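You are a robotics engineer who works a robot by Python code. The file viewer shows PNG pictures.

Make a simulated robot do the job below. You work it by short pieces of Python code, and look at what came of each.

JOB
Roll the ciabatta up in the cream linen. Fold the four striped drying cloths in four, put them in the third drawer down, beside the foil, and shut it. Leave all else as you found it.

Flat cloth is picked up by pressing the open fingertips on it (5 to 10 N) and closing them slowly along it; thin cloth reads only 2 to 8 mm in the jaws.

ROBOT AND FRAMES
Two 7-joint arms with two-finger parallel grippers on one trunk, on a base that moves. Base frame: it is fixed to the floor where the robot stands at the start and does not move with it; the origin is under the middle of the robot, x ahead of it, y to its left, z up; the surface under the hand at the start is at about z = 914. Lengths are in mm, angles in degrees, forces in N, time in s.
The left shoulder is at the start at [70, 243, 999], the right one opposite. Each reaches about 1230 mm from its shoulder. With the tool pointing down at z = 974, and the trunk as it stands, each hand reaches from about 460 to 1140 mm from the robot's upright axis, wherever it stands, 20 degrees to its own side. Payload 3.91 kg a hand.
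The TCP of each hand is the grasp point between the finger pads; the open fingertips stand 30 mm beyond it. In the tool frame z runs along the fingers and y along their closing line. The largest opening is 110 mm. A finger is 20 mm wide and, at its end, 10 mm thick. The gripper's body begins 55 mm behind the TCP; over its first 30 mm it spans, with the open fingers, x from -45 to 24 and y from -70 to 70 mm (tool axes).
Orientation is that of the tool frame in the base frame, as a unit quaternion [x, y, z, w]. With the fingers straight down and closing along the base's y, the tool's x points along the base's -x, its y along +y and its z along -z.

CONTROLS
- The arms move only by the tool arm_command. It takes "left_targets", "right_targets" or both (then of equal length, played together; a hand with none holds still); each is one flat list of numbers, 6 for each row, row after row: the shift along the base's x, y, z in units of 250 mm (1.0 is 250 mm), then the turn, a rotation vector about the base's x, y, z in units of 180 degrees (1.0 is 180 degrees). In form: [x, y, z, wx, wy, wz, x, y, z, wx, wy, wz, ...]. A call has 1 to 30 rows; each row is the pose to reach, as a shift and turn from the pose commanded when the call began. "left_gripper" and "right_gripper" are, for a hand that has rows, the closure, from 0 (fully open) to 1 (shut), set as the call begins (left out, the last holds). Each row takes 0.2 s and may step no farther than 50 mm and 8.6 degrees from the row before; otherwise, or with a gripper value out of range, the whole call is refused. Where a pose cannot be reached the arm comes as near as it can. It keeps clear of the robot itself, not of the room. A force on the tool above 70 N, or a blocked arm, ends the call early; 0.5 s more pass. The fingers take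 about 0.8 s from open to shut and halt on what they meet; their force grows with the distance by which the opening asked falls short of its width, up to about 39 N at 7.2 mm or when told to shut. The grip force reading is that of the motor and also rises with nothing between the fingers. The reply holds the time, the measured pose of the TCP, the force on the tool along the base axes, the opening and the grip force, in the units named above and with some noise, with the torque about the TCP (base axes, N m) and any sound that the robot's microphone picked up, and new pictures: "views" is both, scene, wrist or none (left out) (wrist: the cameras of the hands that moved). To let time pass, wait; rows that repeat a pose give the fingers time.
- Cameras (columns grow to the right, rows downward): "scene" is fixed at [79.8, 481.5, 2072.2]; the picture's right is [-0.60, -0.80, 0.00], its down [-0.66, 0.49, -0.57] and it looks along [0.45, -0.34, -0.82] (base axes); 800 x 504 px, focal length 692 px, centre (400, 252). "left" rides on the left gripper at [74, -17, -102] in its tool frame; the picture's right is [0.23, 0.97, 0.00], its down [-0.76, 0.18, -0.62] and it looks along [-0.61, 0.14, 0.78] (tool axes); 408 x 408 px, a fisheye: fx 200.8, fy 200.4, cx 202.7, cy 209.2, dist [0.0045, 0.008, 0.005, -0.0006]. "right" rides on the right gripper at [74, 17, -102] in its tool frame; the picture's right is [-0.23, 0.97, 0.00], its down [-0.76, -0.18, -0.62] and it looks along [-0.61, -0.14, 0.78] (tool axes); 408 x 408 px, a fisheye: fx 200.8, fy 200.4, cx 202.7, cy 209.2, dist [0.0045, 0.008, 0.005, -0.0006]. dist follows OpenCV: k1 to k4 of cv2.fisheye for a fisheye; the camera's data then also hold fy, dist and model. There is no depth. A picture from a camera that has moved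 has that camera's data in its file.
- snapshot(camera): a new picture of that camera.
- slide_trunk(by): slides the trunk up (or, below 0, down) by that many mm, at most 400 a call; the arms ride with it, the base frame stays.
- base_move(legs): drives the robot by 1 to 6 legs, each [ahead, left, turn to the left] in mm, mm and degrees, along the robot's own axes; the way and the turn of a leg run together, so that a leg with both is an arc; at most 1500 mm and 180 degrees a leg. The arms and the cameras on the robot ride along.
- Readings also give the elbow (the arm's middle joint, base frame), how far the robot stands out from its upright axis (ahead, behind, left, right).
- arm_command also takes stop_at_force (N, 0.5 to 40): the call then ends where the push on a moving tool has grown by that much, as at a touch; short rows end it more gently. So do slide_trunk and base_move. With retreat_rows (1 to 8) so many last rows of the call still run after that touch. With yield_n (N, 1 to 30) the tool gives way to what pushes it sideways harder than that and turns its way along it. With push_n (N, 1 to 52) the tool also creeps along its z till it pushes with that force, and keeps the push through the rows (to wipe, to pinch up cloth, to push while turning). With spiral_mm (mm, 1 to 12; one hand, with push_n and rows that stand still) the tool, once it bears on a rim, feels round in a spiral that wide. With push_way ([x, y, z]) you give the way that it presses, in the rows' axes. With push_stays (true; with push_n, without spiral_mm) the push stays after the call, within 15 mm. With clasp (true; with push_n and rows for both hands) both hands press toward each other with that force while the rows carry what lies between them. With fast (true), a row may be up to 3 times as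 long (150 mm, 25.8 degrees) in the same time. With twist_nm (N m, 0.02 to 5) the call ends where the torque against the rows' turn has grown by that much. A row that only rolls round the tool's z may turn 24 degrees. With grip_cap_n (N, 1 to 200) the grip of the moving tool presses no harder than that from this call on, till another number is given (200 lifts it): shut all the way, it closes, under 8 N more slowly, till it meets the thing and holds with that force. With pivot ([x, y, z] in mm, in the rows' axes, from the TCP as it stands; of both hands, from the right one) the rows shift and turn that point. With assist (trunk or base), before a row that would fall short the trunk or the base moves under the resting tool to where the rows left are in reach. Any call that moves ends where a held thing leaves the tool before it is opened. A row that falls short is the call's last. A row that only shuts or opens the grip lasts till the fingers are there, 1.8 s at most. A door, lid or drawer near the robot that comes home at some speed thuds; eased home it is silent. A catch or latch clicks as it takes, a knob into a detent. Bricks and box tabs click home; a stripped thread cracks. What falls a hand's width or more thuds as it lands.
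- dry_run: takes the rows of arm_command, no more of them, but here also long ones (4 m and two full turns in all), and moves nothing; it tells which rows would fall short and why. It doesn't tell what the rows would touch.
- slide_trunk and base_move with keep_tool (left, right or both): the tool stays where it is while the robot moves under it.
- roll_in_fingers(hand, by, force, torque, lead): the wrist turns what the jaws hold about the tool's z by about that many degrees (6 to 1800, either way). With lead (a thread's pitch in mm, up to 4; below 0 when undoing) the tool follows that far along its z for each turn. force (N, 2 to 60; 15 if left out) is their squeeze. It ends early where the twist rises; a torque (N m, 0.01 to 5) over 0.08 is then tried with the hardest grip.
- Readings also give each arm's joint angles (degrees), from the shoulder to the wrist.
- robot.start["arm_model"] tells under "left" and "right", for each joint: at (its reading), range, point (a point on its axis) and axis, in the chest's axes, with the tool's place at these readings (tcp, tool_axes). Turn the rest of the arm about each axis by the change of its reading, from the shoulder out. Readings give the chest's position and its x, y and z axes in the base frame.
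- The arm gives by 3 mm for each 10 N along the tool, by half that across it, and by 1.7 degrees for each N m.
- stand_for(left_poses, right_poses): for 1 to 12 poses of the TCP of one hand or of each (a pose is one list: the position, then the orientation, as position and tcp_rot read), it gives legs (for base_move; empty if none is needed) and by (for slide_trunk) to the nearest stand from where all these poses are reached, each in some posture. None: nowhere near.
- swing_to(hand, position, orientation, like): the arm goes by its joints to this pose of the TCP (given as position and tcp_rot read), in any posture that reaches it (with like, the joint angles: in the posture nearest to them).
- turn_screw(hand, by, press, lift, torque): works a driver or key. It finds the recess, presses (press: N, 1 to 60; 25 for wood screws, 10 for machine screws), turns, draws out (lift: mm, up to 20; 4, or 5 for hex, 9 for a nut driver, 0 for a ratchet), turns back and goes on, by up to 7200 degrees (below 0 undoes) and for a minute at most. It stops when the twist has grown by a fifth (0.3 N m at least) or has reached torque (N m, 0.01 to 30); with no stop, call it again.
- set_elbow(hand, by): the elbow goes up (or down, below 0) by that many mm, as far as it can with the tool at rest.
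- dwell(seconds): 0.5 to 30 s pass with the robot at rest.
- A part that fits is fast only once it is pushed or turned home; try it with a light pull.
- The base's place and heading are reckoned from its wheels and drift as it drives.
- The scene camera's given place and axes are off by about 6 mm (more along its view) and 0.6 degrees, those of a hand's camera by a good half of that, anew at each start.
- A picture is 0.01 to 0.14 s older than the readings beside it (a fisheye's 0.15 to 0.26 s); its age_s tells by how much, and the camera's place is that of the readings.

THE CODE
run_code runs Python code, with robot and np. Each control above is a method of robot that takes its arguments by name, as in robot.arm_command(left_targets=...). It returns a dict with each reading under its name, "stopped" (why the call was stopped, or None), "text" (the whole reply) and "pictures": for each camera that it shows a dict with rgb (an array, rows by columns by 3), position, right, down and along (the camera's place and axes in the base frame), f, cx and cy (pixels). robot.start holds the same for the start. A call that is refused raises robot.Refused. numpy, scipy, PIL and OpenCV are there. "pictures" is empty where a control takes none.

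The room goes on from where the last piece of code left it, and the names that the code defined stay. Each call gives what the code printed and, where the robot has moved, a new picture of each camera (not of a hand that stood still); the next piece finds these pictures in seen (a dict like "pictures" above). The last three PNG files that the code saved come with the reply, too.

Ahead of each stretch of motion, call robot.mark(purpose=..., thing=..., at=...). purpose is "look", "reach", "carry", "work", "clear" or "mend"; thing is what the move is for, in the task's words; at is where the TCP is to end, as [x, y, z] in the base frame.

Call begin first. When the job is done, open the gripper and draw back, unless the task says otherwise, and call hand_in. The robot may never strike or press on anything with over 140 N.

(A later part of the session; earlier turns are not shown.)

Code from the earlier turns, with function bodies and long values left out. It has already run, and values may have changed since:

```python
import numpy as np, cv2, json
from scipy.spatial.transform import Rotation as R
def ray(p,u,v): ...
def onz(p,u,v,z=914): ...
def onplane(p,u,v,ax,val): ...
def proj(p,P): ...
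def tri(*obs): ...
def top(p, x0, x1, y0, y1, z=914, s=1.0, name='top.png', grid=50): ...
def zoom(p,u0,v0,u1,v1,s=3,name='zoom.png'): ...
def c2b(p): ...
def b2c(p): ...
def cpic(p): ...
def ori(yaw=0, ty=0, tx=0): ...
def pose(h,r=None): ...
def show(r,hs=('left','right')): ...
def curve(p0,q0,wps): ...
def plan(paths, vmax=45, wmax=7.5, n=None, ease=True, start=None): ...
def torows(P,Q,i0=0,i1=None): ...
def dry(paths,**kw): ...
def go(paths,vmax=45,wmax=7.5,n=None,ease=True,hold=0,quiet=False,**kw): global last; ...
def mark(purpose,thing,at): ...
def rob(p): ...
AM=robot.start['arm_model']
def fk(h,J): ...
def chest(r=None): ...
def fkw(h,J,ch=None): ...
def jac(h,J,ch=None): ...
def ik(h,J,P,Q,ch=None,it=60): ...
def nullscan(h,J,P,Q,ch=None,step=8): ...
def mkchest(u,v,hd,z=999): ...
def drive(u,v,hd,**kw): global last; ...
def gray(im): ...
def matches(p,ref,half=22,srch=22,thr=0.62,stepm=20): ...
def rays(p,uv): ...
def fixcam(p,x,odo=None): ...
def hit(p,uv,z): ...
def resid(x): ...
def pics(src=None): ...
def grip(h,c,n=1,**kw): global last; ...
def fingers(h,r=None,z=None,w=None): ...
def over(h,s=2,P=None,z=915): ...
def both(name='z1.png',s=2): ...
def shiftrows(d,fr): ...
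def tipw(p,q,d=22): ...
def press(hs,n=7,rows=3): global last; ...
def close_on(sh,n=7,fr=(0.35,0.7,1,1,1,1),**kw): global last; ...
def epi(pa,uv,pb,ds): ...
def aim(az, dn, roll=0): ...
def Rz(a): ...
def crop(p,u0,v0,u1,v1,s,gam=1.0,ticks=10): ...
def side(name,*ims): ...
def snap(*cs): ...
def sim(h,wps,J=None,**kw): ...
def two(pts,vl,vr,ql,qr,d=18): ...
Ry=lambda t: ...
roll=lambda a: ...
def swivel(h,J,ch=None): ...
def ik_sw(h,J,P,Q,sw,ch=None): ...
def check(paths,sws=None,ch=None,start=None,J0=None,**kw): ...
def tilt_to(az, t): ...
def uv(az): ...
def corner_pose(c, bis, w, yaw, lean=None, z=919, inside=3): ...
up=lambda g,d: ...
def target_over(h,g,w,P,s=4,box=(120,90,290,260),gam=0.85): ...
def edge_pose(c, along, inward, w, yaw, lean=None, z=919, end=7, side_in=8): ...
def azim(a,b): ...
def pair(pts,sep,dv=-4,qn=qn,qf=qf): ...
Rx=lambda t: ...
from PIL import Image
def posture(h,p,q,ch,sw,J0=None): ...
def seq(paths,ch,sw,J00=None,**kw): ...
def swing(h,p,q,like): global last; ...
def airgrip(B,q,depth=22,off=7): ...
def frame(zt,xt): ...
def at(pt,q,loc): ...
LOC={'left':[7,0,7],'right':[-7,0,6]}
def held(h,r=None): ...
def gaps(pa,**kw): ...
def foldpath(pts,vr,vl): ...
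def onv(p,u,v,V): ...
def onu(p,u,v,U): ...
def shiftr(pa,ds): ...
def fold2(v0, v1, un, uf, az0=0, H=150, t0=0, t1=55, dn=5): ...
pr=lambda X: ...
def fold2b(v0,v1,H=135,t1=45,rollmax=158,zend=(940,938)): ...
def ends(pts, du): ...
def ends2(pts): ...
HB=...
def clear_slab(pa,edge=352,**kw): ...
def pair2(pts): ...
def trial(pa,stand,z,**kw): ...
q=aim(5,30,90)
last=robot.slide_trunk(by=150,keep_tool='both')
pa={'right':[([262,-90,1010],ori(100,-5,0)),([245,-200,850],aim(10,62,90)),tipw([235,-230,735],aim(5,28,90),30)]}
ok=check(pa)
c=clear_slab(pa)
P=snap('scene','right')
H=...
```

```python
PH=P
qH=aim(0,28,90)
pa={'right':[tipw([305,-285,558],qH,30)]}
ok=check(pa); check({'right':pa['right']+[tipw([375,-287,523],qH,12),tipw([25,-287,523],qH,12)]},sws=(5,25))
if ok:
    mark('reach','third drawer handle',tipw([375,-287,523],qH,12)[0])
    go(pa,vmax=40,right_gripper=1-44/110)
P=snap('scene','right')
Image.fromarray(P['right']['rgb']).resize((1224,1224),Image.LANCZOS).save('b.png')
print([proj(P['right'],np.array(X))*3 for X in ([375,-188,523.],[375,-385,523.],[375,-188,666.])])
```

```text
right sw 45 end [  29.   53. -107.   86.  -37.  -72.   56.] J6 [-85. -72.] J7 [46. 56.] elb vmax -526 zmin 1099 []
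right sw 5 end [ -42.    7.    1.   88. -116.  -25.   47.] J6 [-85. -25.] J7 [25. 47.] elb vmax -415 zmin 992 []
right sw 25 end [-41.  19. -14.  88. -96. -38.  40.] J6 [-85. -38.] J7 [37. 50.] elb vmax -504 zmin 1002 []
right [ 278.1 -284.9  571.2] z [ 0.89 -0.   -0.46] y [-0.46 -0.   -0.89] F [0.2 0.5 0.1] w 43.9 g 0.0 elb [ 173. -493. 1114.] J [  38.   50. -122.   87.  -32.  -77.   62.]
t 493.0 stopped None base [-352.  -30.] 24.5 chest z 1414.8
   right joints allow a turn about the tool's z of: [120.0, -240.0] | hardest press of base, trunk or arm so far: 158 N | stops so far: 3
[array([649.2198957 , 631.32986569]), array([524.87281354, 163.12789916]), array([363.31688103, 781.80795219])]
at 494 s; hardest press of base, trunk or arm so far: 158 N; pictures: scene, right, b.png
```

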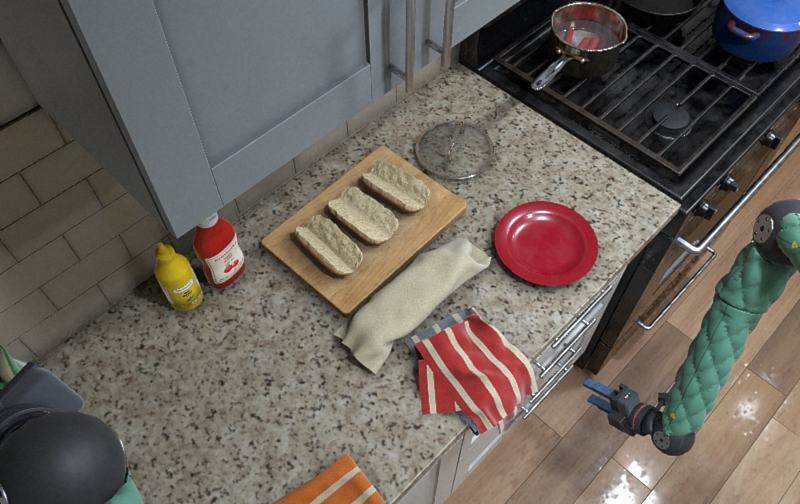

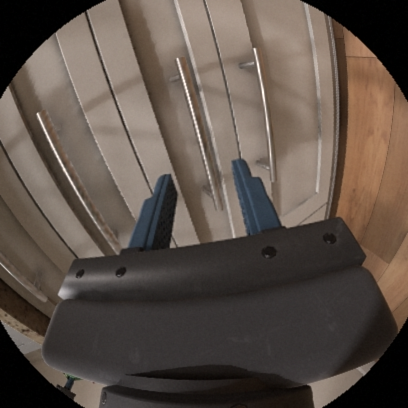

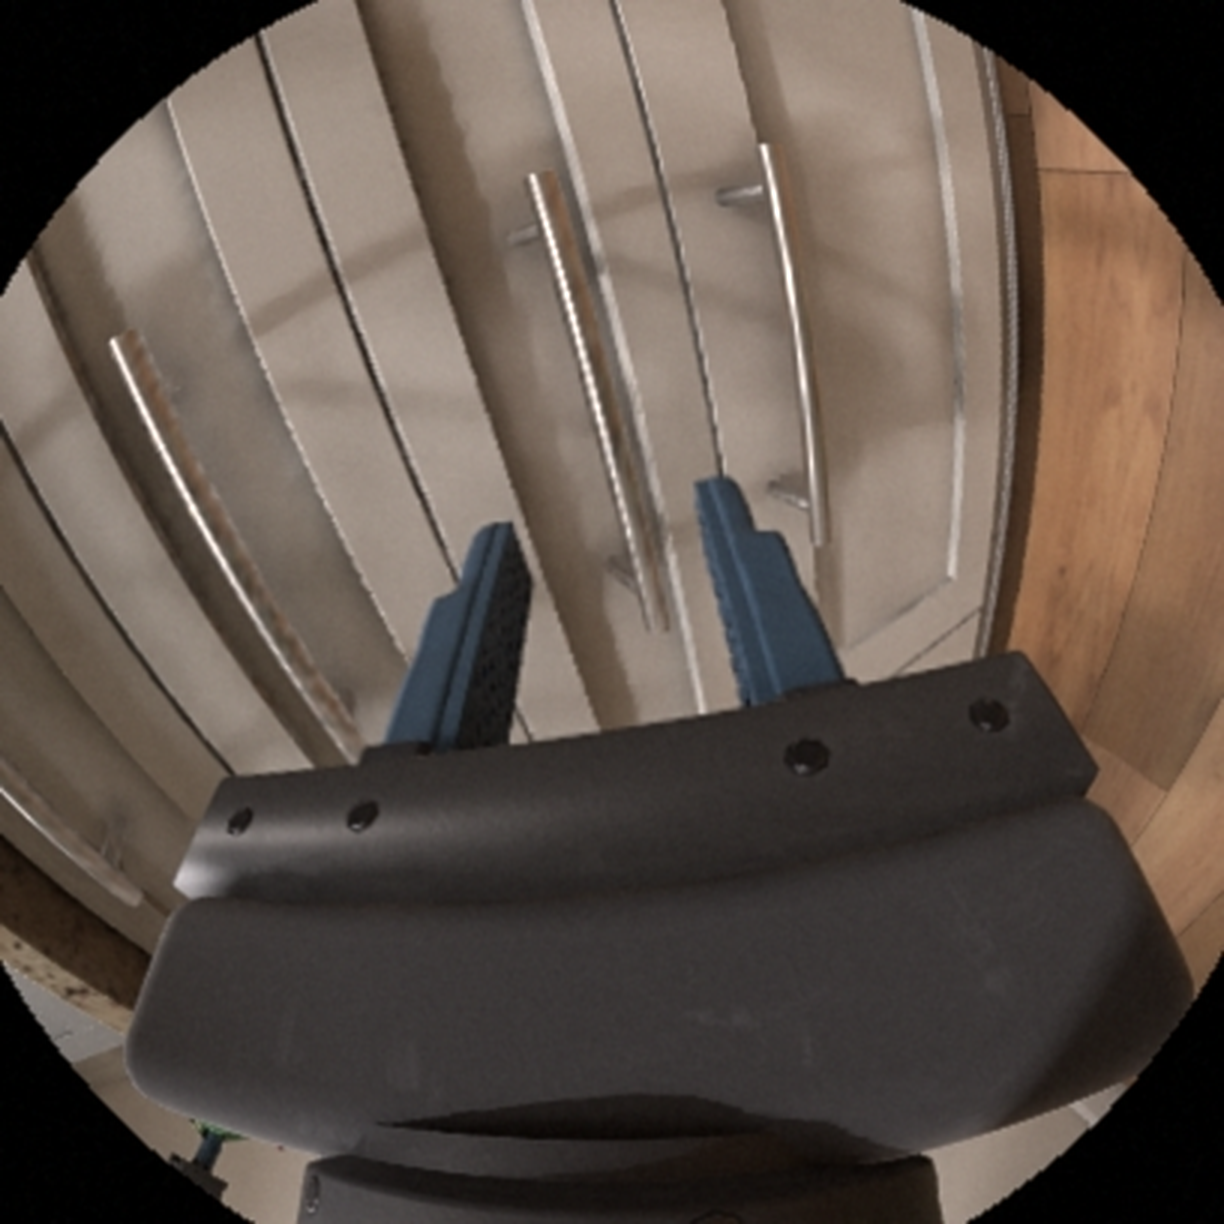

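```python
f3=lambda x,y:((x+0.5)/3-0.5,(y+0.5)/3-0.5)
for nm,a,b in (('left end',(812,360),(658,630)),('right end',(773,39),(542,174)),('post foot R',(731,80),(512,238)),('post foot L',(766,323),(612,565)),('h2 right',(520,46),(123,338)),('h4 right',(891,52),(768,145)),('h4 left',(909,331),(822,544))):
    print(nm,tri((PH['right'],*f3(*a)),(P['right'],*f3(*b))))
for px in [(262,35),(345,290),(455,580),(617,5),(680,280),(720,475)]: print(px,onu(P['right'],*f3(*px),398).round())
```

```text
left end (array([ 376.7, -185.1,  518.1]), [0.4, 0.4])
right end (array([ 385.5, -381.6,  514. ]), [0.0, 0.0])
post foot R (array([ 420.1, -362.2,  518.8]), [0.0, 0.0])
post foot L (array([ 419.4, -200.9,  516.1]), [0.1, 0.1])
h2 right (array([ 384.2, -381.6,  660.2]), [0.2, 0.2])
h4 right (array([ 380.6, -381.1,  415.5]), [0.3, 0.3])
h4 left (array([ 376.2, -184.2,  415. ]), [0.1, 0.1])
(262, 35) [ 398. -463.  588.]
(345, 290) [ 398. -364.  588.]
(455, 580) [ 398. -242.  591.]
(617, 5) [ 398. -450.  459.]
(680, 280) [ 398. -328.  461.]
(720, 475) [ 398. -234.  459.]
at 494 s; hardest press of base, trunk or arm so far: 158 N; pictures: none, as the robot has not moved
```

```python
qH=aim(1.5,26,90)
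gH=tipw([380,-285,516],qH,16)
pa={'right':[up(gH,35),gH]}
if check(pa):
    go(pa,vmax=28,right_gripper=1-38/110,quiet=True)
    grip('right',1,grip_cap_n=200)
    print(last['right_width'])
P=snap('right')
side('a.png',crop(P['right'],120,60,300,250,5,0.8))
pb={'right':[(gH[0]+[-340,-9,0],qH)]}; check(pb); check(pb,sws=(25,60))
```

```text
right sw 55 end [  38.   44. -121.   70.  -33.  -67.   67.] J6 [-76. -67.] J7 [62. 67.] elb vmax -445 zmin 1082 []
right [ 366.6 -285.8  525.2] z [ 0.9   0.02 -0.44] y [-0.44 -0.01 -0.9 ] F [ 2.4 -0.9  7.7] w 11.7 g 38.9 elb [ 180. -452. 1088.] J [  38.   45. -121.   71.  -34.  -68.   67.]
t 496.5 stopped None base [-352.  -30.] 24.5 chest z 1414.3
   right joints allow a turn about the tool's z of: [120.0, -250.0] | hardest press of base, trunk or arm so far: 158 N | stops so far: 3
11.7
right sw 54 end [-29.  38. -43.  86. -79. -60.  45.] J6 [-78. -60.] J7 [45. 67.] elb vmax -447 zmin 1012 []
right sw 25 end [-39.  21. -16.  86. -99. -40.  44.] J6 [-67. -40.] J7 [42. 67.] elb vmax -447 zmin 999 []
right sw 60 end [-25.  40. -50.  86. -75. -64.  46.] J6 [-80. -64.] J7 [46. 67.] elb vmax -447 zmin 1014 []
at 497 s; hardest press of base, trunk or arm so far: 158 N; pictures: scene, right, a.png
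```

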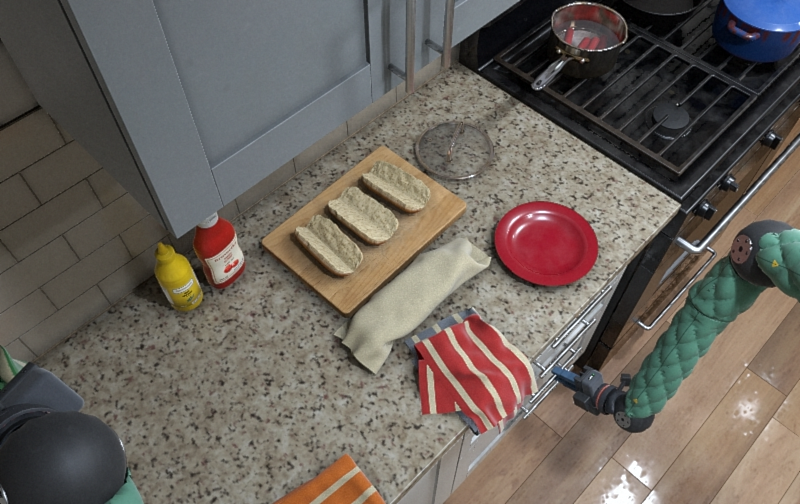

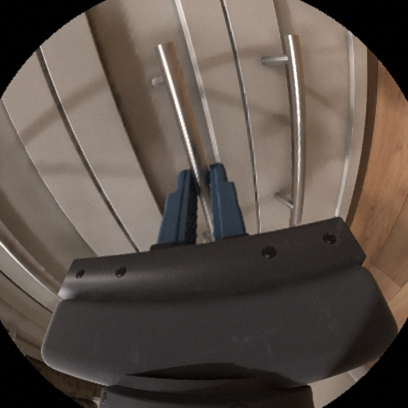

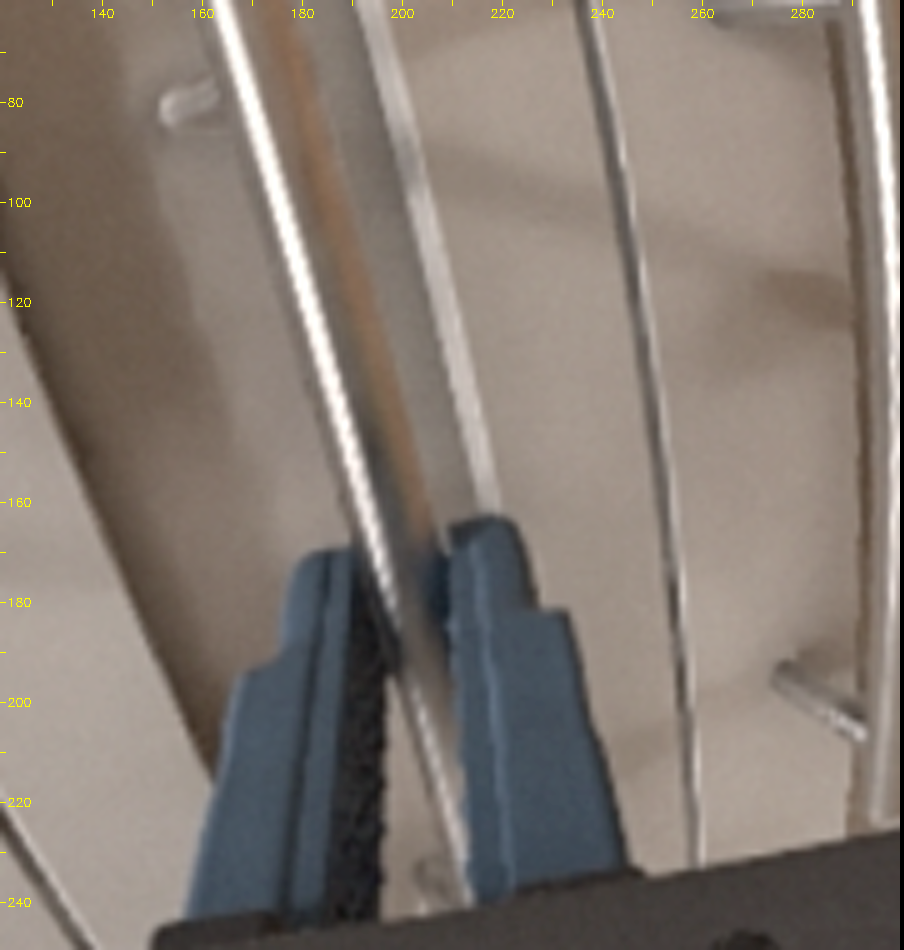

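```python
g0=pose('right'); HANDLE0=g0
mark('work','third drawer',g0[0]+[-260,-7,0])
go({'right':[(g0[0]+[-260,-7,1],g0[1])]},vmax=22,yield_n=10)
P=snap('scene','right')
side('a.png',crop(P['scene'],480,270,760,504,5))
```

```text
right [ 107.2 -293.7  525.2] z [ 0.9   0.02 -0.44] y [-0.44 -0.01 -0.9 ] F [ 4.9 -2.4 -2.5] w 11.7 g 38.6 elb [  94. -496. 1042.] J [  23.   46. -118.   85.  -41.  -88.   64.]
t 500.0 stopped None base [-352.  -30.] 24.5 chest z 1414.3
   right joints allow a turn about the tool's z of: [120.0, -250.0] | hardest press of base, trunk or arm so far: 158 N | stops so far: 3
at 500 s; hardest press of base, trunk or arm so far: 158 N; pictures: scene, right, a.png
```

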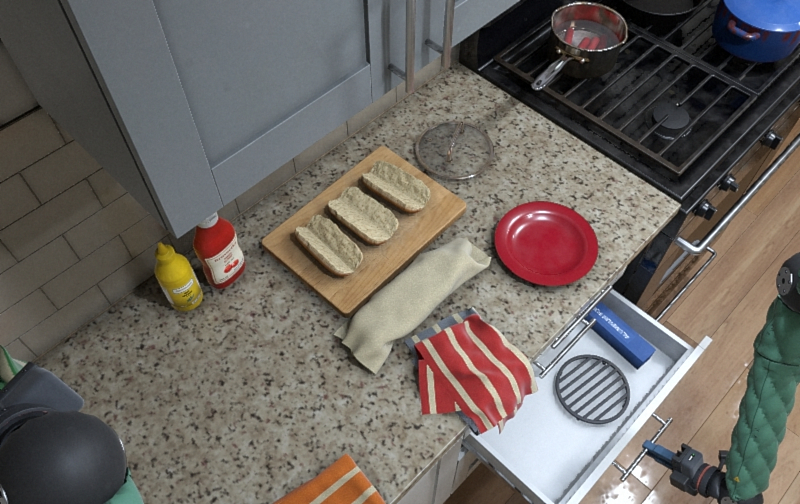

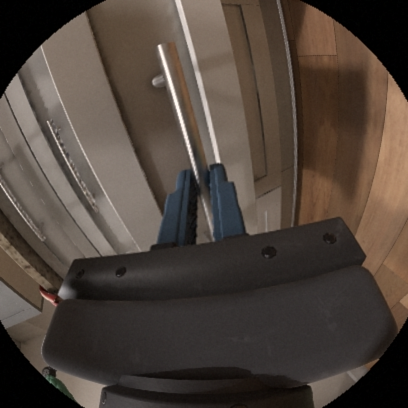

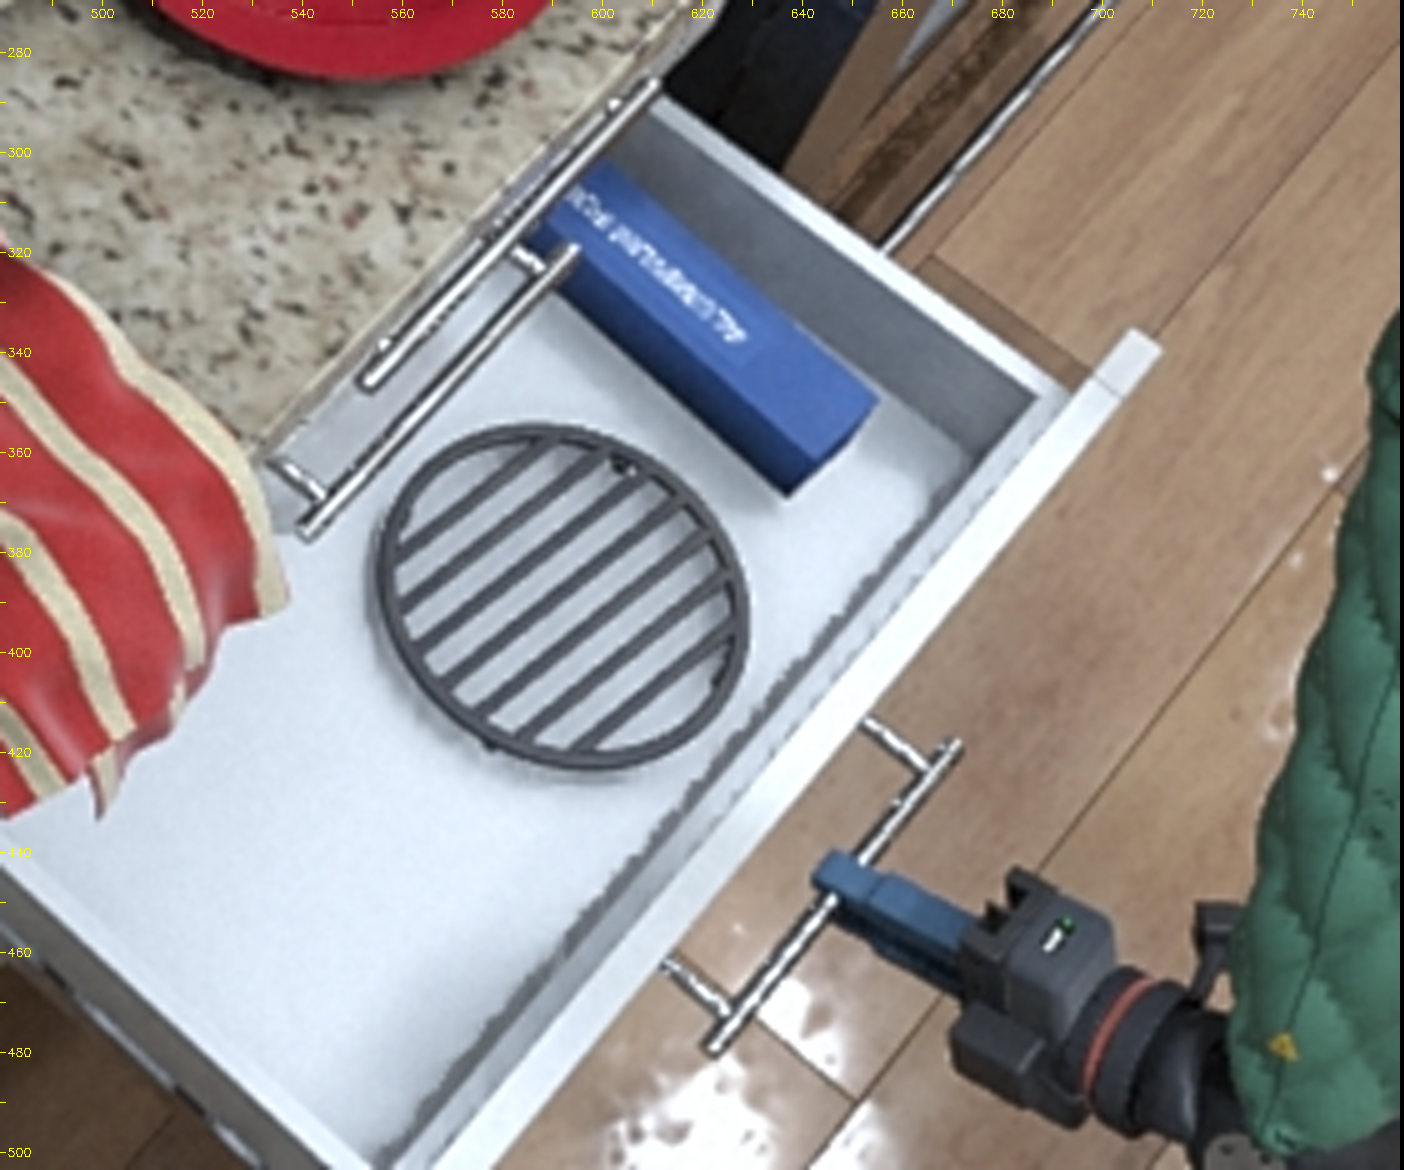

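```python
g1=pose('right')
pb={'right':[(g1[0]+[-150,-4,0],g1[1])]}; ok=check(pb); check(pb,sws=(40,70))
if ok:
    mark('work','third drawer',pb['right'][0][0])
    go(pb,vmax=10,yield_n=10,stop_at_force=14)
P=snap('scene','right')
top(P['scene'],-60,520,-620,40,z=470,s=1.8,name='a.png',grid=50)
```

```text
right sw 76 end [-42.  23. -21.  86. -99. -47.  46.] J6 [-88. -47.] J7 [45. 63.] elb vmax -494 zmin 1017 []
right sw 40 end [ -45.   -0.    7.   86. -144.  -25.   69.] J6 [-88. -25.] J7 [43. 69.] elb vmax -371 zmin 1006 []
right sw 70 end [ -44.   19.  -16.   86. -105.  -42.   48.] J6 [-88. -42.] J7 [45. 63.] elb vmax -494 zmin 1016 []
right [ -42.1 -298.2  525.1] z [ 0.9   0.02 -0.44] y [-0.44 -0.01 -0.9 ] F [ 6.3 -5.  -2.3] w 11.7 g 39.1 elb [  25. -500. 1001.] J [  12.   43. -116.   86.  -45.  -98.   63.]
t 506.5 stopped None base [-352.  -30.] 24.5 chest z 1414.3
   right joints allow a turn about the tool's z of: [120.0, -250.0] | hardest press of base, trunk or arm so far: 158 N | stops so far: 3
at 506 s; hardest press of base, trunk or arm so far: 158 N; pictures: scene, right, a.png
```

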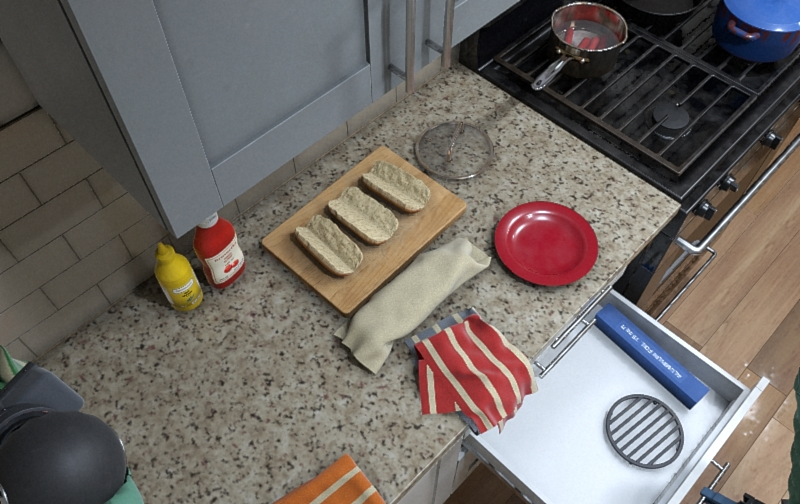

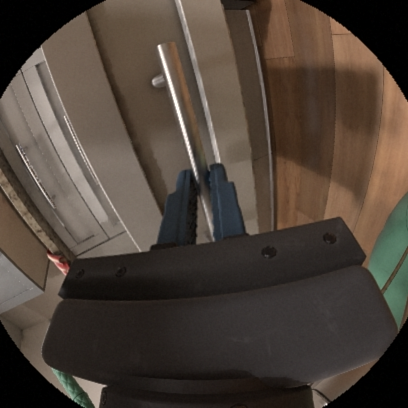

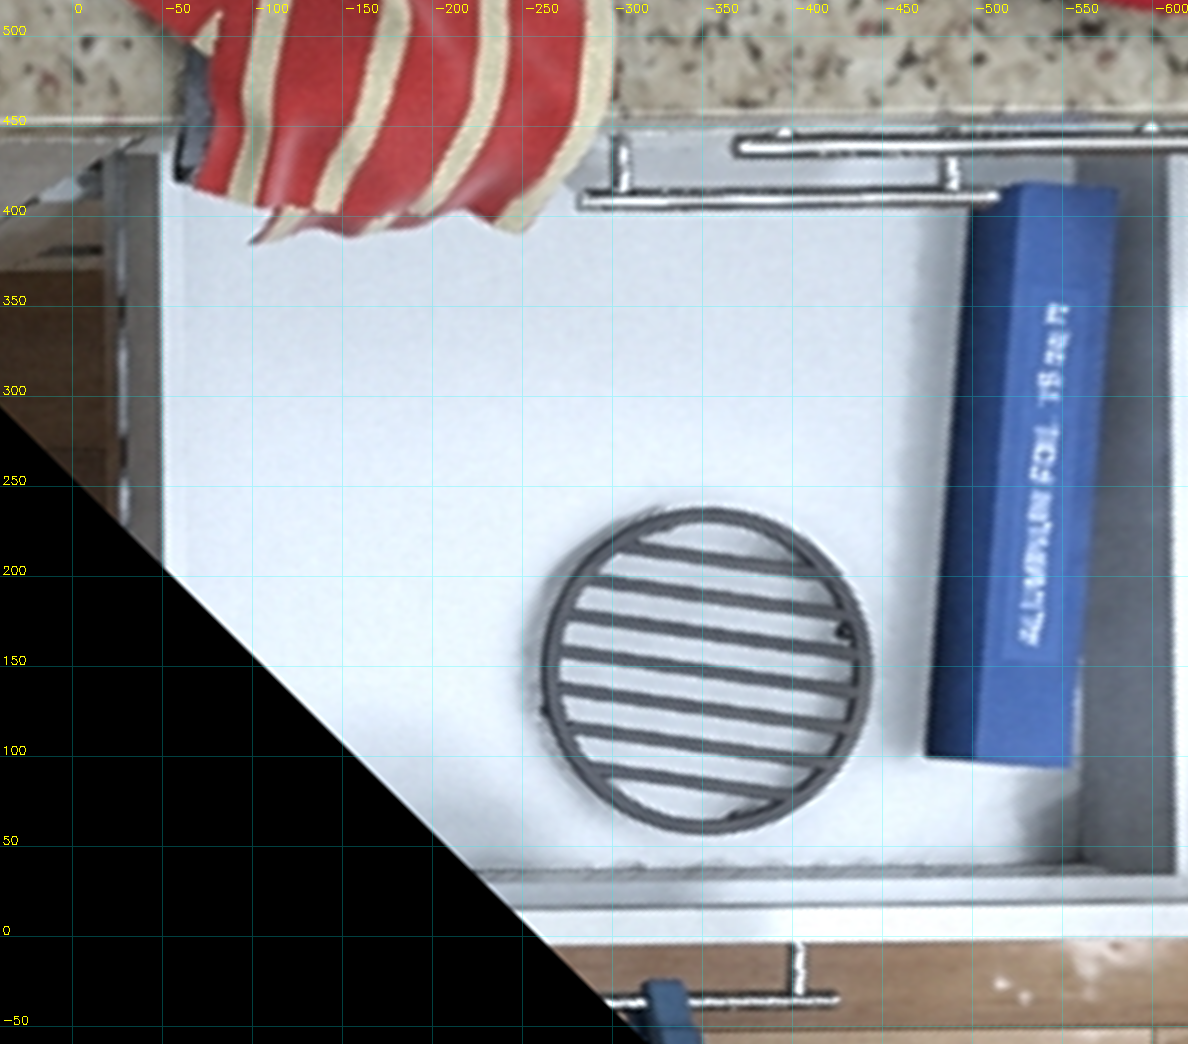

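```python
HANDLE1=pose('right'); PD1=P
g1=pose('right')
for az,dn in((5,8),(15,8),(10,18)):
    q=aim(az,dn,90)
    pa={'right':[up(g1,32),(g1[0]+[-20,0,110],aim(8,30,90)),([60,-200,830],aim(25,25,90)),([200,150,960],aim(25,15,90)),tipw([295,362,935],q,30),tipw([362,370,925],q,30)]}
    print(az,dn); check(pa); check(pa,sws=(15,40))
```

```text
5 8
right sw 155 end [  55.  -70. -262.   87.   96.  -33.   95.] J6 [-128.  -32.] J7 [ 53. 154.] elb vmax 304 zmin 1000 ['J2', 'J3', 'J6']
right sw 15 end [  73.    6. -122.   87. -180.  103.  217.] J6 [-98. 110.] J7 [ 45. 219.] elb vmax -15 zmin 1000 ['J2', 'J5', 'J7', 'sing']
right sw 40 end [  85.   -5. -141.   87.   22.  -99.   55.] J6 [-111.  -11.] J7 [16. 73.] elb vmax 86 zmin 1000 ['J3', 'J5', 'sing']
15 8
right sw 155 end [  57.  -70. -259.   91.   73.  -37.  114.] J6 [-128.  -36.] J7 [ 53. 154.] elb vmax 305 zmin 1000 ['J2', 'J3', 'J6']
right sw 15 end [  73.   10. -123.   91. -187.   95.  215.] J6 [-98. 104.] J7 [ 45. 216.] elb vmax -48 zmin 1000 ['J2', 'J5', 'J7', 'sing']
right sw 40 end [  86.   -1. -142.   91.   11.  -95.   53.] J6 [-111.  -11.] J7 [16. 73.] elb vmax 60 zmin 1000 ['J3', 'J5', 'J6', 'sing']
10 18
right sw 155 end [  63.  -71. -256.   92.   73.  -23.  114.] J6 [-128.  -23.] J7 [ 53. 154.] elb vmax 310 zmin 1000 ['J2', 'J3', 'J6']
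right sw 15 end [  76.    9. -121.   92. -174.   94.  215.] J6 [-98. 104.] J7 [ 45. 218.] elb vmax -39 zmin 1000 ['J2', 'J5', 'J7', 'sing']
right sw 40 end [  89.   -2. -140.   92.   23.  -89.   53.] J6 [-111.  -11.] J7 [16. 73.] elb vmax 64 zmin 1000 ['J3', 'J5', 'J6', 'sing']
at 506 s; hardest press of base, trunk or arm so far: 158 N; pictures: none, as the robot has not moved
```

```python
def checkf(paths,ch=None,start=None,J0=None,verbose=False,**kw):
    out=plan(paths,start=start,**kw); good=True
    for h,(Ps,Qs) in out.items():
        J=np.array((J0 or {}).get(h,last[h+'_joint angles']),float); rg=np.array(AM[h]['range']); res=[]
        for p,q in zip(Ps,Qs):
            J,e=ik(h,J,p,q,ch); pts=fkw(h,J,ch)[2]; res.append(np.r_[J,pts[3],pts[5],e])
        r=np.array(res); mg=np.minimum(r[:,:7]-rg[:,0],rg[:,1]-r[:,:7]).min(0)
        flag=[f'J{i+1}' for i in range(7) if mg[i]<(15 if i in(4,6) else 4)]+(['sing'] if np.abs(r[:,5]).min()<20 else [])+(['far'] if r[:,-1].max()>0.01 else [])
        if h=='left' and r[:,8].max()>790: flag.append('WALL')
        if ((r[:,10]>600)&(r[:,11]<385)&(r[:,12]>1335)).any(): flag.append('CAB')
        if ((r[:,7]>250)&(r[:,9]<1060)).any(): flag.append('LOW')
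        print(h,'free end',np.round(r[-1,:7]),'min',r[:,:7].min(0).round(),'max',r[:,:7].max(0).round(),'elb',r[-1,7:10].round(),flag); good&=not flag
        if verbose: print(r[::3,:13].round().astype(int))
    return good
q=aim(12,12,90)
pa={'right':[up(g1,32),(g1[0]+[0,0,150],aim(5,35,90)),([150,-270,820],aim(15,50,90)),([240,-20,960],aim(25,40,90)),([250,240,980],aim(20,22,90)),tipw([295,358,940],q,30)]}
checkf(pa,verbose=True); dry(pa); clear_slab(pa)
```

```text
right free end [  57.   15. -101.   98.  -21. -100.   16.] min [  12.   15. -122.   86.  -47. -100.   10.] max [  60.   80. -101.  137.   -6.  -61.   63.] elb [ 263. -135. 1119.] []
[[  13   43 -116   86  -45  -98   63   28 -499 1001 -213 -302  608]
 [  15   49 -119   99  -46  -99   58   49 -536 1040 -228 -307  691]
 [  24   61 -122  118  -45  -91   48   97 -597 1143 -166 -314  825]
 [  38   74 -120  128  -34  -71   37  118 -644 1259  -32 -310  917]
 [  48   80 -116  132  -22  -61   24  114 -663 1315   51 -287  990]
 [  55   74 -112  136  -12  -66   14  158 -626 1298   89 -197 1050]
 [  60   62 -108  136   -6  -74   10  229 -536 1259  108  -84 1082]
 [  59   46 -104  130   -9  -86   12  277 -413 1203   96   35 1073]
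 [  59   32 -102  119  -13  -94   12  292 -281 1162   85  162 1055]
 [  57   17 -101  102  -20  -99   15  269 -153 1124   84  295  997]]
dry 28 every row is in reach
right body clearance to the slab 111
at 506 s; hardest press of base, trunk or arm so far: 158 N; pictures: scene
```

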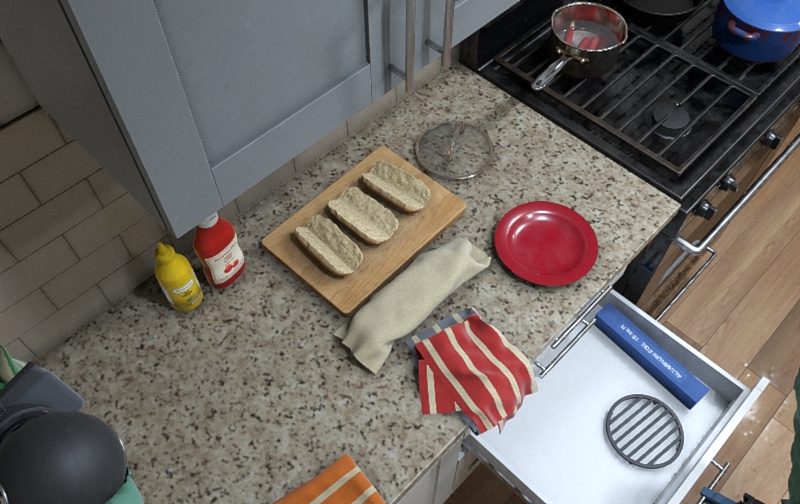

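```python
mark('clear','third drawer',up(g1,32)[0])
grip('right',1-46/110)
mark('reach','orange striped cloth',pa['right'][-1][0])
go(pa,vmax=42)
P=snap('scene','right')
side('a.png',crop(P['right'],90,0,330,250,5,0.8),crop(P['scene'],260,420,420,504,3))
```

```text
right [ -41.3 -298.   524.7] z [ 0.9   0.02 -0.44] y [-0.44 -0.01 -0.9 ] F [0.2 0.2 0.3] w 45.7 g 0.1 elb [  25. -500. 1002.] J [  13.   43. -116.   86.  -45.  -98.   63.]
t 508.7 stopped None base [-352.  -30.] 24.5 chest z 1414.3
   right joints allow a turn about the tool's z of: [120.0, -250.0] | hardest press of base, trunk or arm so far: 158 N | stops so far: 3
right [264.1 353.2 947.1] z [ 0.95  0.21 -0.21] y [-0.21 -0.04 -0.98] F [0.3 0.3 0.3] w 45.7 g 0.0 elb [ 262. -139. 1120.] J [  57.   16. -101.  100.  -21. -101.   15.]
t 515.8 stopped None base [-352.  -30.] 24.5 chest z 1414.3
   right joints allow a turn about the tool's z of: [200.0, -230.0] | hardest press of base, trunk or arm so far: 158 N | stops so far: 3
at 516 s; hardest press of base, trunk or arm so far: 158 N; pictures: scene, right, a.png
```

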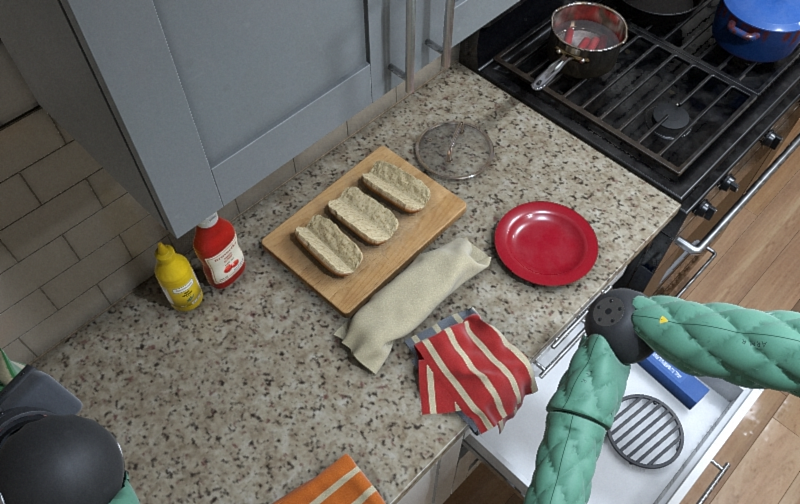

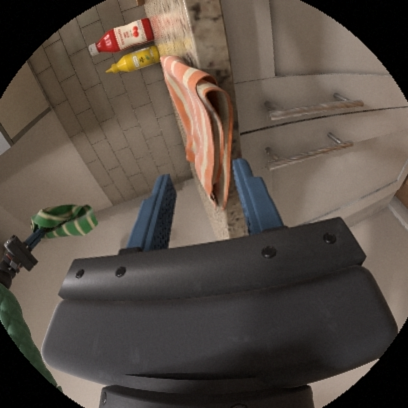

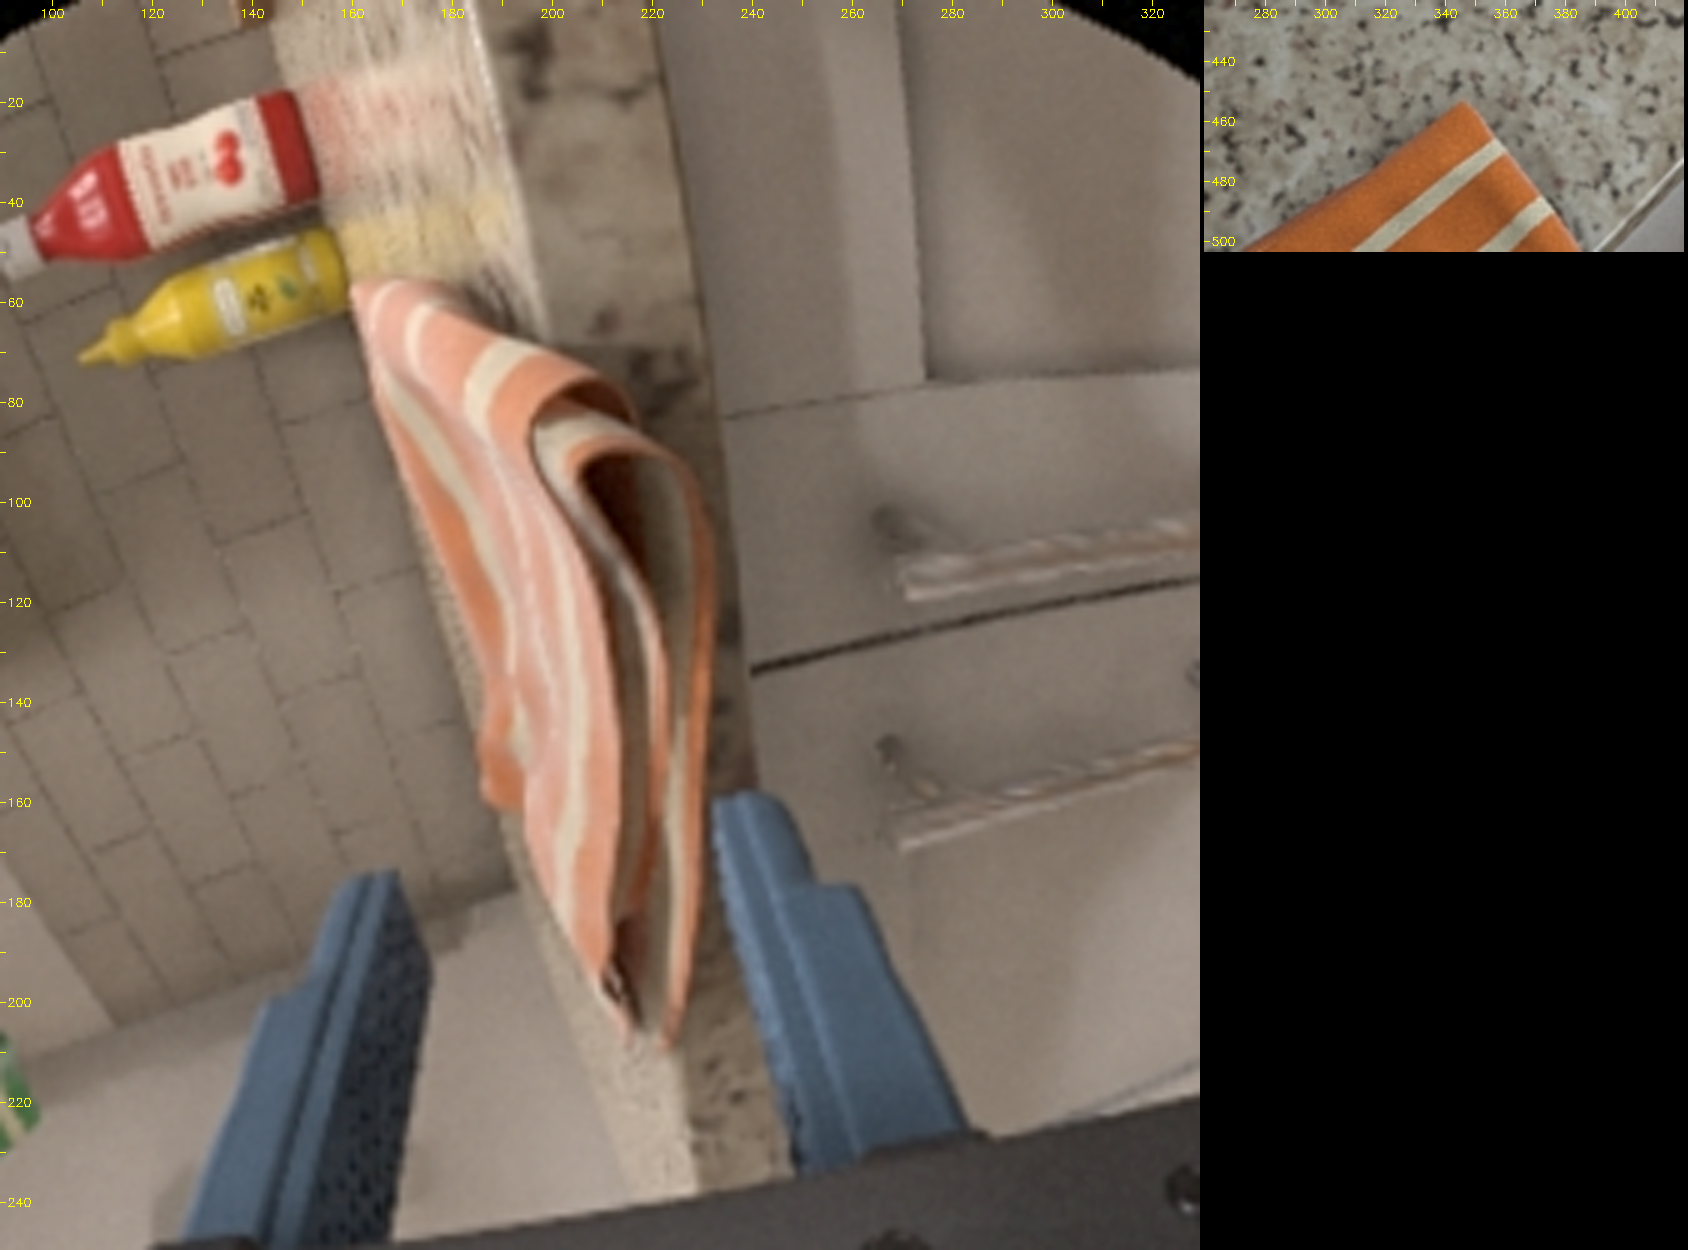

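```python
import inspect
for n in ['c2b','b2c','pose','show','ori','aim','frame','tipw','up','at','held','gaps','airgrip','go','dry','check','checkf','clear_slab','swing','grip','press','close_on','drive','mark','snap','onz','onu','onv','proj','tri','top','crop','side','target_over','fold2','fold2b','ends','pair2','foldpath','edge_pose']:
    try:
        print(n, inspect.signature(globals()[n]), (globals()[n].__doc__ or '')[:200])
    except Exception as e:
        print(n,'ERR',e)
print(LOC)
print(HB if len(str(HB))<800 else np.array(HB).shape)
```

```text
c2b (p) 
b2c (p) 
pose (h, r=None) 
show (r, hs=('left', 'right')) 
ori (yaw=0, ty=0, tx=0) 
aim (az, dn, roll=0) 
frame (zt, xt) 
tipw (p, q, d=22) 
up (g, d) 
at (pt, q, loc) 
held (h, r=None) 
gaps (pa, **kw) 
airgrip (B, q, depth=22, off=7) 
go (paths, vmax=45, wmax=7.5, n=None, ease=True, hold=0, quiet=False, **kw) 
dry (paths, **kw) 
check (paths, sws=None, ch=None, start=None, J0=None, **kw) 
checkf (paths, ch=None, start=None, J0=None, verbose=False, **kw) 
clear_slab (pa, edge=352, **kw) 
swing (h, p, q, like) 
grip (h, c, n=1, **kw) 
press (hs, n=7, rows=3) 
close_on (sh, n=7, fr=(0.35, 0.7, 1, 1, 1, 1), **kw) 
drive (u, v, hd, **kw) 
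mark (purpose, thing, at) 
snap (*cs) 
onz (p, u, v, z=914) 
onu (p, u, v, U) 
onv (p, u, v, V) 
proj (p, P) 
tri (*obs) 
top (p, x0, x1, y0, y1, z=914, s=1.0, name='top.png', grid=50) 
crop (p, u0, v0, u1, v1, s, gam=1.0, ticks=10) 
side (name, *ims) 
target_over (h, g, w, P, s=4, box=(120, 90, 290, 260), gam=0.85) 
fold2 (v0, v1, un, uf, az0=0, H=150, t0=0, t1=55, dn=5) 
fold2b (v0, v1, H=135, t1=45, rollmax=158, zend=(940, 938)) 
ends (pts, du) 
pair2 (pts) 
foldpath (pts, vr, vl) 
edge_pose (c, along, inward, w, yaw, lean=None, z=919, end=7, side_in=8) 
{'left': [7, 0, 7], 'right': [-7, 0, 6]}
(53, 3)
at 516 s; hardest press of base, trunk or arm so far: 158 N; pictures: none, as the robot has not moved
```

```python
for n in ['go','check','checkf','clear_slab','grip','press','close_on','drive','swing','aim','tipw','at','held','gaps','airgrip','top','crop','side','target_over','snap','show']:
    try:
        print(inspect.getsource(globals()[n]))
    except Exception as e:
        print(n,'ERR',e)
P=snap('scene','right','left')
from PIL import Image
side('now.png',*[P[k]['rgb'] for k in ['scene','right','left']])
show(last)
```

```text
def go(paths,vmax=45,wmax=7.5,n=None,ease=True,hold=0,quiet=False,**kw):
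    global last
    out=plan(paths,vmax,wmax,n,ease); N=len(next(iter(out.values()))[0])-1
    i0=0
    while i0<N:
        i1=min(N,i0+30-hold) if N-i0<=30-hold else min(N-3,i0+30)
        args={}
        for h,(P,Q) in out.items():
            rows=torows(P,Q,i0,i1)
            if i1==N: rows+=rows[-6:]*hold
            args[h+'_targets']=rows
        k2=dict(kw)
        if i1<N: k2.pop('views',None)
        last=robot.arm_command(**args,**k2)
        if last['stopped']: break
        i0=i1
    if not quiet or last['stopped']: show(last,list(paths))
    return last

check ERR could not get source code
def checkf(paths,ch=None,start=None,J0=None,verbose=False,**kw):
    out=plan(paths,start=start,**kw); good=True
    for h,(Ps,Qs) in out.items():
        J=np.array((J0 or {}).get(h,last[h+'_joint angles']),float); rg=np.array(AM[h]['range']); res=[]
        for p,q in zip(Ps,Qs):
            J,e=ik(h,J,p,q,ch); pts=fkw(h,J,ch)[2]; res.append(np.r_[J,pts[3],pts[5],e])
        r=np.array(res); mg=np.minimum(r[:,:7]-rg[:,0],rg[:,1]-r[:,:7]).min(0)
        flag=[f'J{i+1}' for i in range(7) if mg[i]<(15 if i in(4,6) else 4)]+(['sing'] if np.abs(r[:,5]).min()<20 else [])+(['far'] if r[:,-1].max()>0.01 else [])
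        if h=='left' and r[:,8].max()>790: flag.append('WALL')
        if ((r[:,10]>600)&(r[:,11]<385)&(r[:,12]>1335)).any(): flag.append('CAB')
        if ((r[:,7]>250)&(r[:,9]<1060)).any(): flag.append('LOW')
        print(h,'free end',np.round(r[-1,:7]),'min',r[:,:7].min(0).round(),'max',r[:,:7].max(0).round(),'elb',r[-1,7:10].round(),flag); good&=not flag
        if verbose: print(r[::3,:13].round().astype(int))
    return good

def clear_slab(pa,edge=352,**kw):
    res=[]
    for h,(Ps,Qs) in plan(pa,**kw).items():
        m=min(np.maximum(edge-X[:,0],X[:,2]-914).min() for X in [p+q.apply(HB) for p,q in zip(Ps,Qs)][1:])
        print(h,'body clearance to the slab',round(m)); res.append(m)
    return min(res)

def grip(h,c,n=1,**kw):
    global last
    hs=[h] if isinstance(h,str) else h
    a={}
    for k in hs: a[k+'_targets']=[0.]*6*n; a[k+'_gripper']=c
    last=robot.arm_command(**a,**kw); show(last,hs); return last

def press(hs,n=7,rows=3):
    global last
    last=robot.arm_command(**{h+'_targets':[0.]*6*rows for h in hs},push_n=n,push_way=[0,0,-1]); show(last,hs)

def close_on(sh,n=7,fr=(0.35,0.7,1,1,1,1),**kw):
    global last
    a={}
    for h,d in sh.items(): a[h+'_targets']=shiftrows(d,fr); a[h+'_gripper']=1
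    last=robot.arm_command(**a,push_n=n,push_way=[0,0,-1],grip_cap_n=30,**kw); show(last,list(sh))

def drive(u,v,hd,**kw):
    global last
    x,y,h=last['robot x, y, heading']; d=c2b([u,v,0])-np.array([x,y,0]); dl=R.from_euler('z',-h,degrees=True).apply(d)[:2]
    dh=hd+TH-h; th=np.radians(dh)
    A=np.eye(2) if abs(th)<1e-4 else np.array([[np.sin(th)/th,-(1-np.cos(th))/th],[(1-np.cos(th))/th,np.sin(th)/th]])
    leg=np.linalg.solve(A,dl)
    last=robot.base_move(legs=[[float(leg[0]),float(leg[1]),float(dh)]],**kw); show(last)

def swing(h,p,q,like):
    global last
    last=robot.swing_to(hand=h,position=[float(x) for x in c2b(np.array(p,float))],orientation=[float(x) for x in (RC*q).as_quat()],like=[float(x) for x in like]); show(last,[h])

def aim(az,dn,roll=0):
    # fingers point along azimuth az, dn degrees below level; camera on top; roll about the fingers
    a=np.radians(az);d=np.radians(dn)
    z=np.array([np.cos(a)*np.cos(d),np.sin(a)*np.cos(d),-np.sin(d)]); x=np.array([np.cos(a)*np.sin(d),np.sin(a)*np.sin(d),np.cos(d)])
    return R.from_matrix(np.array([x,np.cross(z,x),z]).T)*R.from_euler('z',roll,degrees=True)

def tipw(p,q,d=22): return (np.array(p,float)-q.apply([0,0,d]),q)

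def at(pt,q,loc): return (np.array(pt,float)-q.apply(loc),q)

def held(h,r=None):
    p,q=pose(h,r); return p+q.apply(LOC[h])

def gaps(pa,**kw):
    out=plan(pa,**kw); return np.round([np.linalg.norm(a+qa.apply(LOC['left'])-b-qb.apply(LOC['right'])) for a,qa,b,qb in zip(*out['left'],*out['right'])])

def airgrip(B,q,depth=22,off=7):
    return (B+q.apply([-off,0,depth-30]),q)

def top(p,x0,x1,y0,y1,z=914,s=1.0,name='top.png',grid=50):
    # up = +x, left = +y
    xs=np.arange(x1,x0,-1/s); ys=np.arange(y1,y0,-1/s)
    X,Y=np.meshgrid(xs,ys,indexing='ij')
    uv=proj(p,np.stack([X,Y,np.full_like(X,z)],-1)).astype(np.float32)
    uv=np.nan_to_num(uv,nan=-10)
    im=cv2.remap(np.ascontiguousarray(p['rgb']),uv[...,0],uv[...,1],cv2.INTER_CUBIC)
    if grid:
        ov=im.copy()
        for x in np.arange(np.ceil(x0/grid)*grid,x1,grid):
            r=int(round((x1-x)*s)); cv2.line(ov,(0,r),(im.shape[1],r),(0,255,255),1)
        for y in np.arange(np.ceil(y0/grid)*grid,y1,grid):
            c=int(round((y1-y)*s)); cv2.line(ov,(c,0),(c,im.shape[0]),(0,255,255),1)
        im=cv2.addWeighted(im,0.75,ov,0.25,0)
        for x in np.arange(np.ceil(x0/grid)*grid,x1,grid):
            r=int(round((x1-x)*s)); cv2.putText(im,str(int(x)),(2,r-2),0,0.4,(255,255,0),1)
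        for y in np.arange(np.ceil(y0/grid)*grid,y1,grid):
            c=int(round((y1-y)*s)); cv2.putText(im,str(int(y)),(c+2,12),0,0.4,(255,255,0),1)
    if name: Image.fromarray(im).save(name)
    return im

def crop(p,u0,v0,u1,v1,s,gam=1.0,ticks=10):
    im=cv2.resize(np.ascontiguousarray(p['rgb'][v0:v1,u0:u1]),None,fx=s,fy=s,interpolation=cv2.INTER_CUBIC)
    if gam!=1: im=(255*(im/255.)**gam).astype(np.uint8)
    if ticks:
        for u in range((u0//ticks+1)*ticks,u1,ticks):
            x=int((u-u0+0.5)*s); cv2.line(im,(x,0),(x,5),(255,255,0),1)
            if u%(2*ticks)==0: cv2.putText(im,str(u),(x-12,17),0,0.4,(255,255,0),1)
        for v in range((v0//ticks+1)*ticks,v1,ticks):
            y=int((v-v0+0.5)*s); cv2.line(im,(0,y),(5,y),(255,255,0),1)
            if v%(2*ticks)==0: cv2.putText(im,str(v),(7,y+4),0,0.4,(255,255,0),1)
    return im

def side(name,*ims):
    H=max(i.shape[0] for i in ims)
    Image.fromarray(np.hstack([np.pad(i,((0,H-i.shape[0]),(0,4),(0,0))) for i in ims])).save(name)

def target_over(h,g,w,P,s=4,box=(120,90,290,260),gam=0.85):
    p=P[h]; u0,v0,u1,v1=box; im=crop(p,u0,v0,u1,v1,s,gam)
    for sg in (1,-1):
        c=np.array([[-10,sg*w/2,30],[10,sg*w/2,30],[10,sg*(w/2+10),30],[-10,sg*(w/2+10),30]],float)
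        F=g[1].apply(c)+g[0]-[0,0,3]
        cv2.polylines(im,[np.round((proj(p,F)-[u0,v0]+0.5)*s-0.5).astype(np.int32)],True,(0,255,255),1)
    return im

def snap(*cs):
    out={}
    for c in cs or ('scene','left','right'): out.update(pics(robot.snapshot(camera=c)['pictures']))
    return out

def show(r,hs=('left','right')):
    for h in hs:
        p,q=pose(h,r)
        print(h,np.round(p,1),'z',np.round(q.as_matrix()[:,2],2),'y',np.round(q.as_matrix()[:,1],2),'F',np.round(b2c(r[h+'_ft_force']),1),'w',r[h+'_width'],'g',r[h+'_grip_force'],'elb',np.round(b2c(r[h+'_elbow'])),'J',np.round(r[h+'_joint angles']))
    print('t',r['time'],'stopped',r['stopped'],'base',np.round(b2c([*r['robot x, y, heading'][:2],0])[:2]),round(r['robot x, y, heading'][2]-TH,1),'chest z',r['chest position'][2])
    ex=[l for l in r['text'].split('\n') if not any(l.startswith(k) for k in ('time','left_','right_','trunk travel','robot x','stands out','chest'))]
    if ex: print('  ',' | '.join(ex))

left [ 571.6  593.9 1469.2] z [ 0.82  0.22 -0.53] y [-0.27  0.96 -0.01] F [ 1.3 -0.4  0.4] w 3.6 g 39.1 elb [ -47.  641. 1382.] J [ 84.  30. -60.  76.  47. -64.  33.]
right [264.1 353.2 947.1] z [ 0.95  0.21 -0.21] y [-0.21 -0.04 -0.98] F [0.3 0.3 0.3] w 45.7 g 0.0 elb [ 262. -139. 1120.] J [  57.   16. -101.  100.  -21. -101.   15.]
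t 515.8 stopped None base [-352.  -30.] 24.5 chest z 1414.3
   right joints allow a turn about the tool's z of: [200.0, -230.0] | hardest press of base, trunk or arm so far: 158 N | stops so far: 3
at 516 s; hardest press of base, trunk or arm so far: 158 N; pictures: now.png
```

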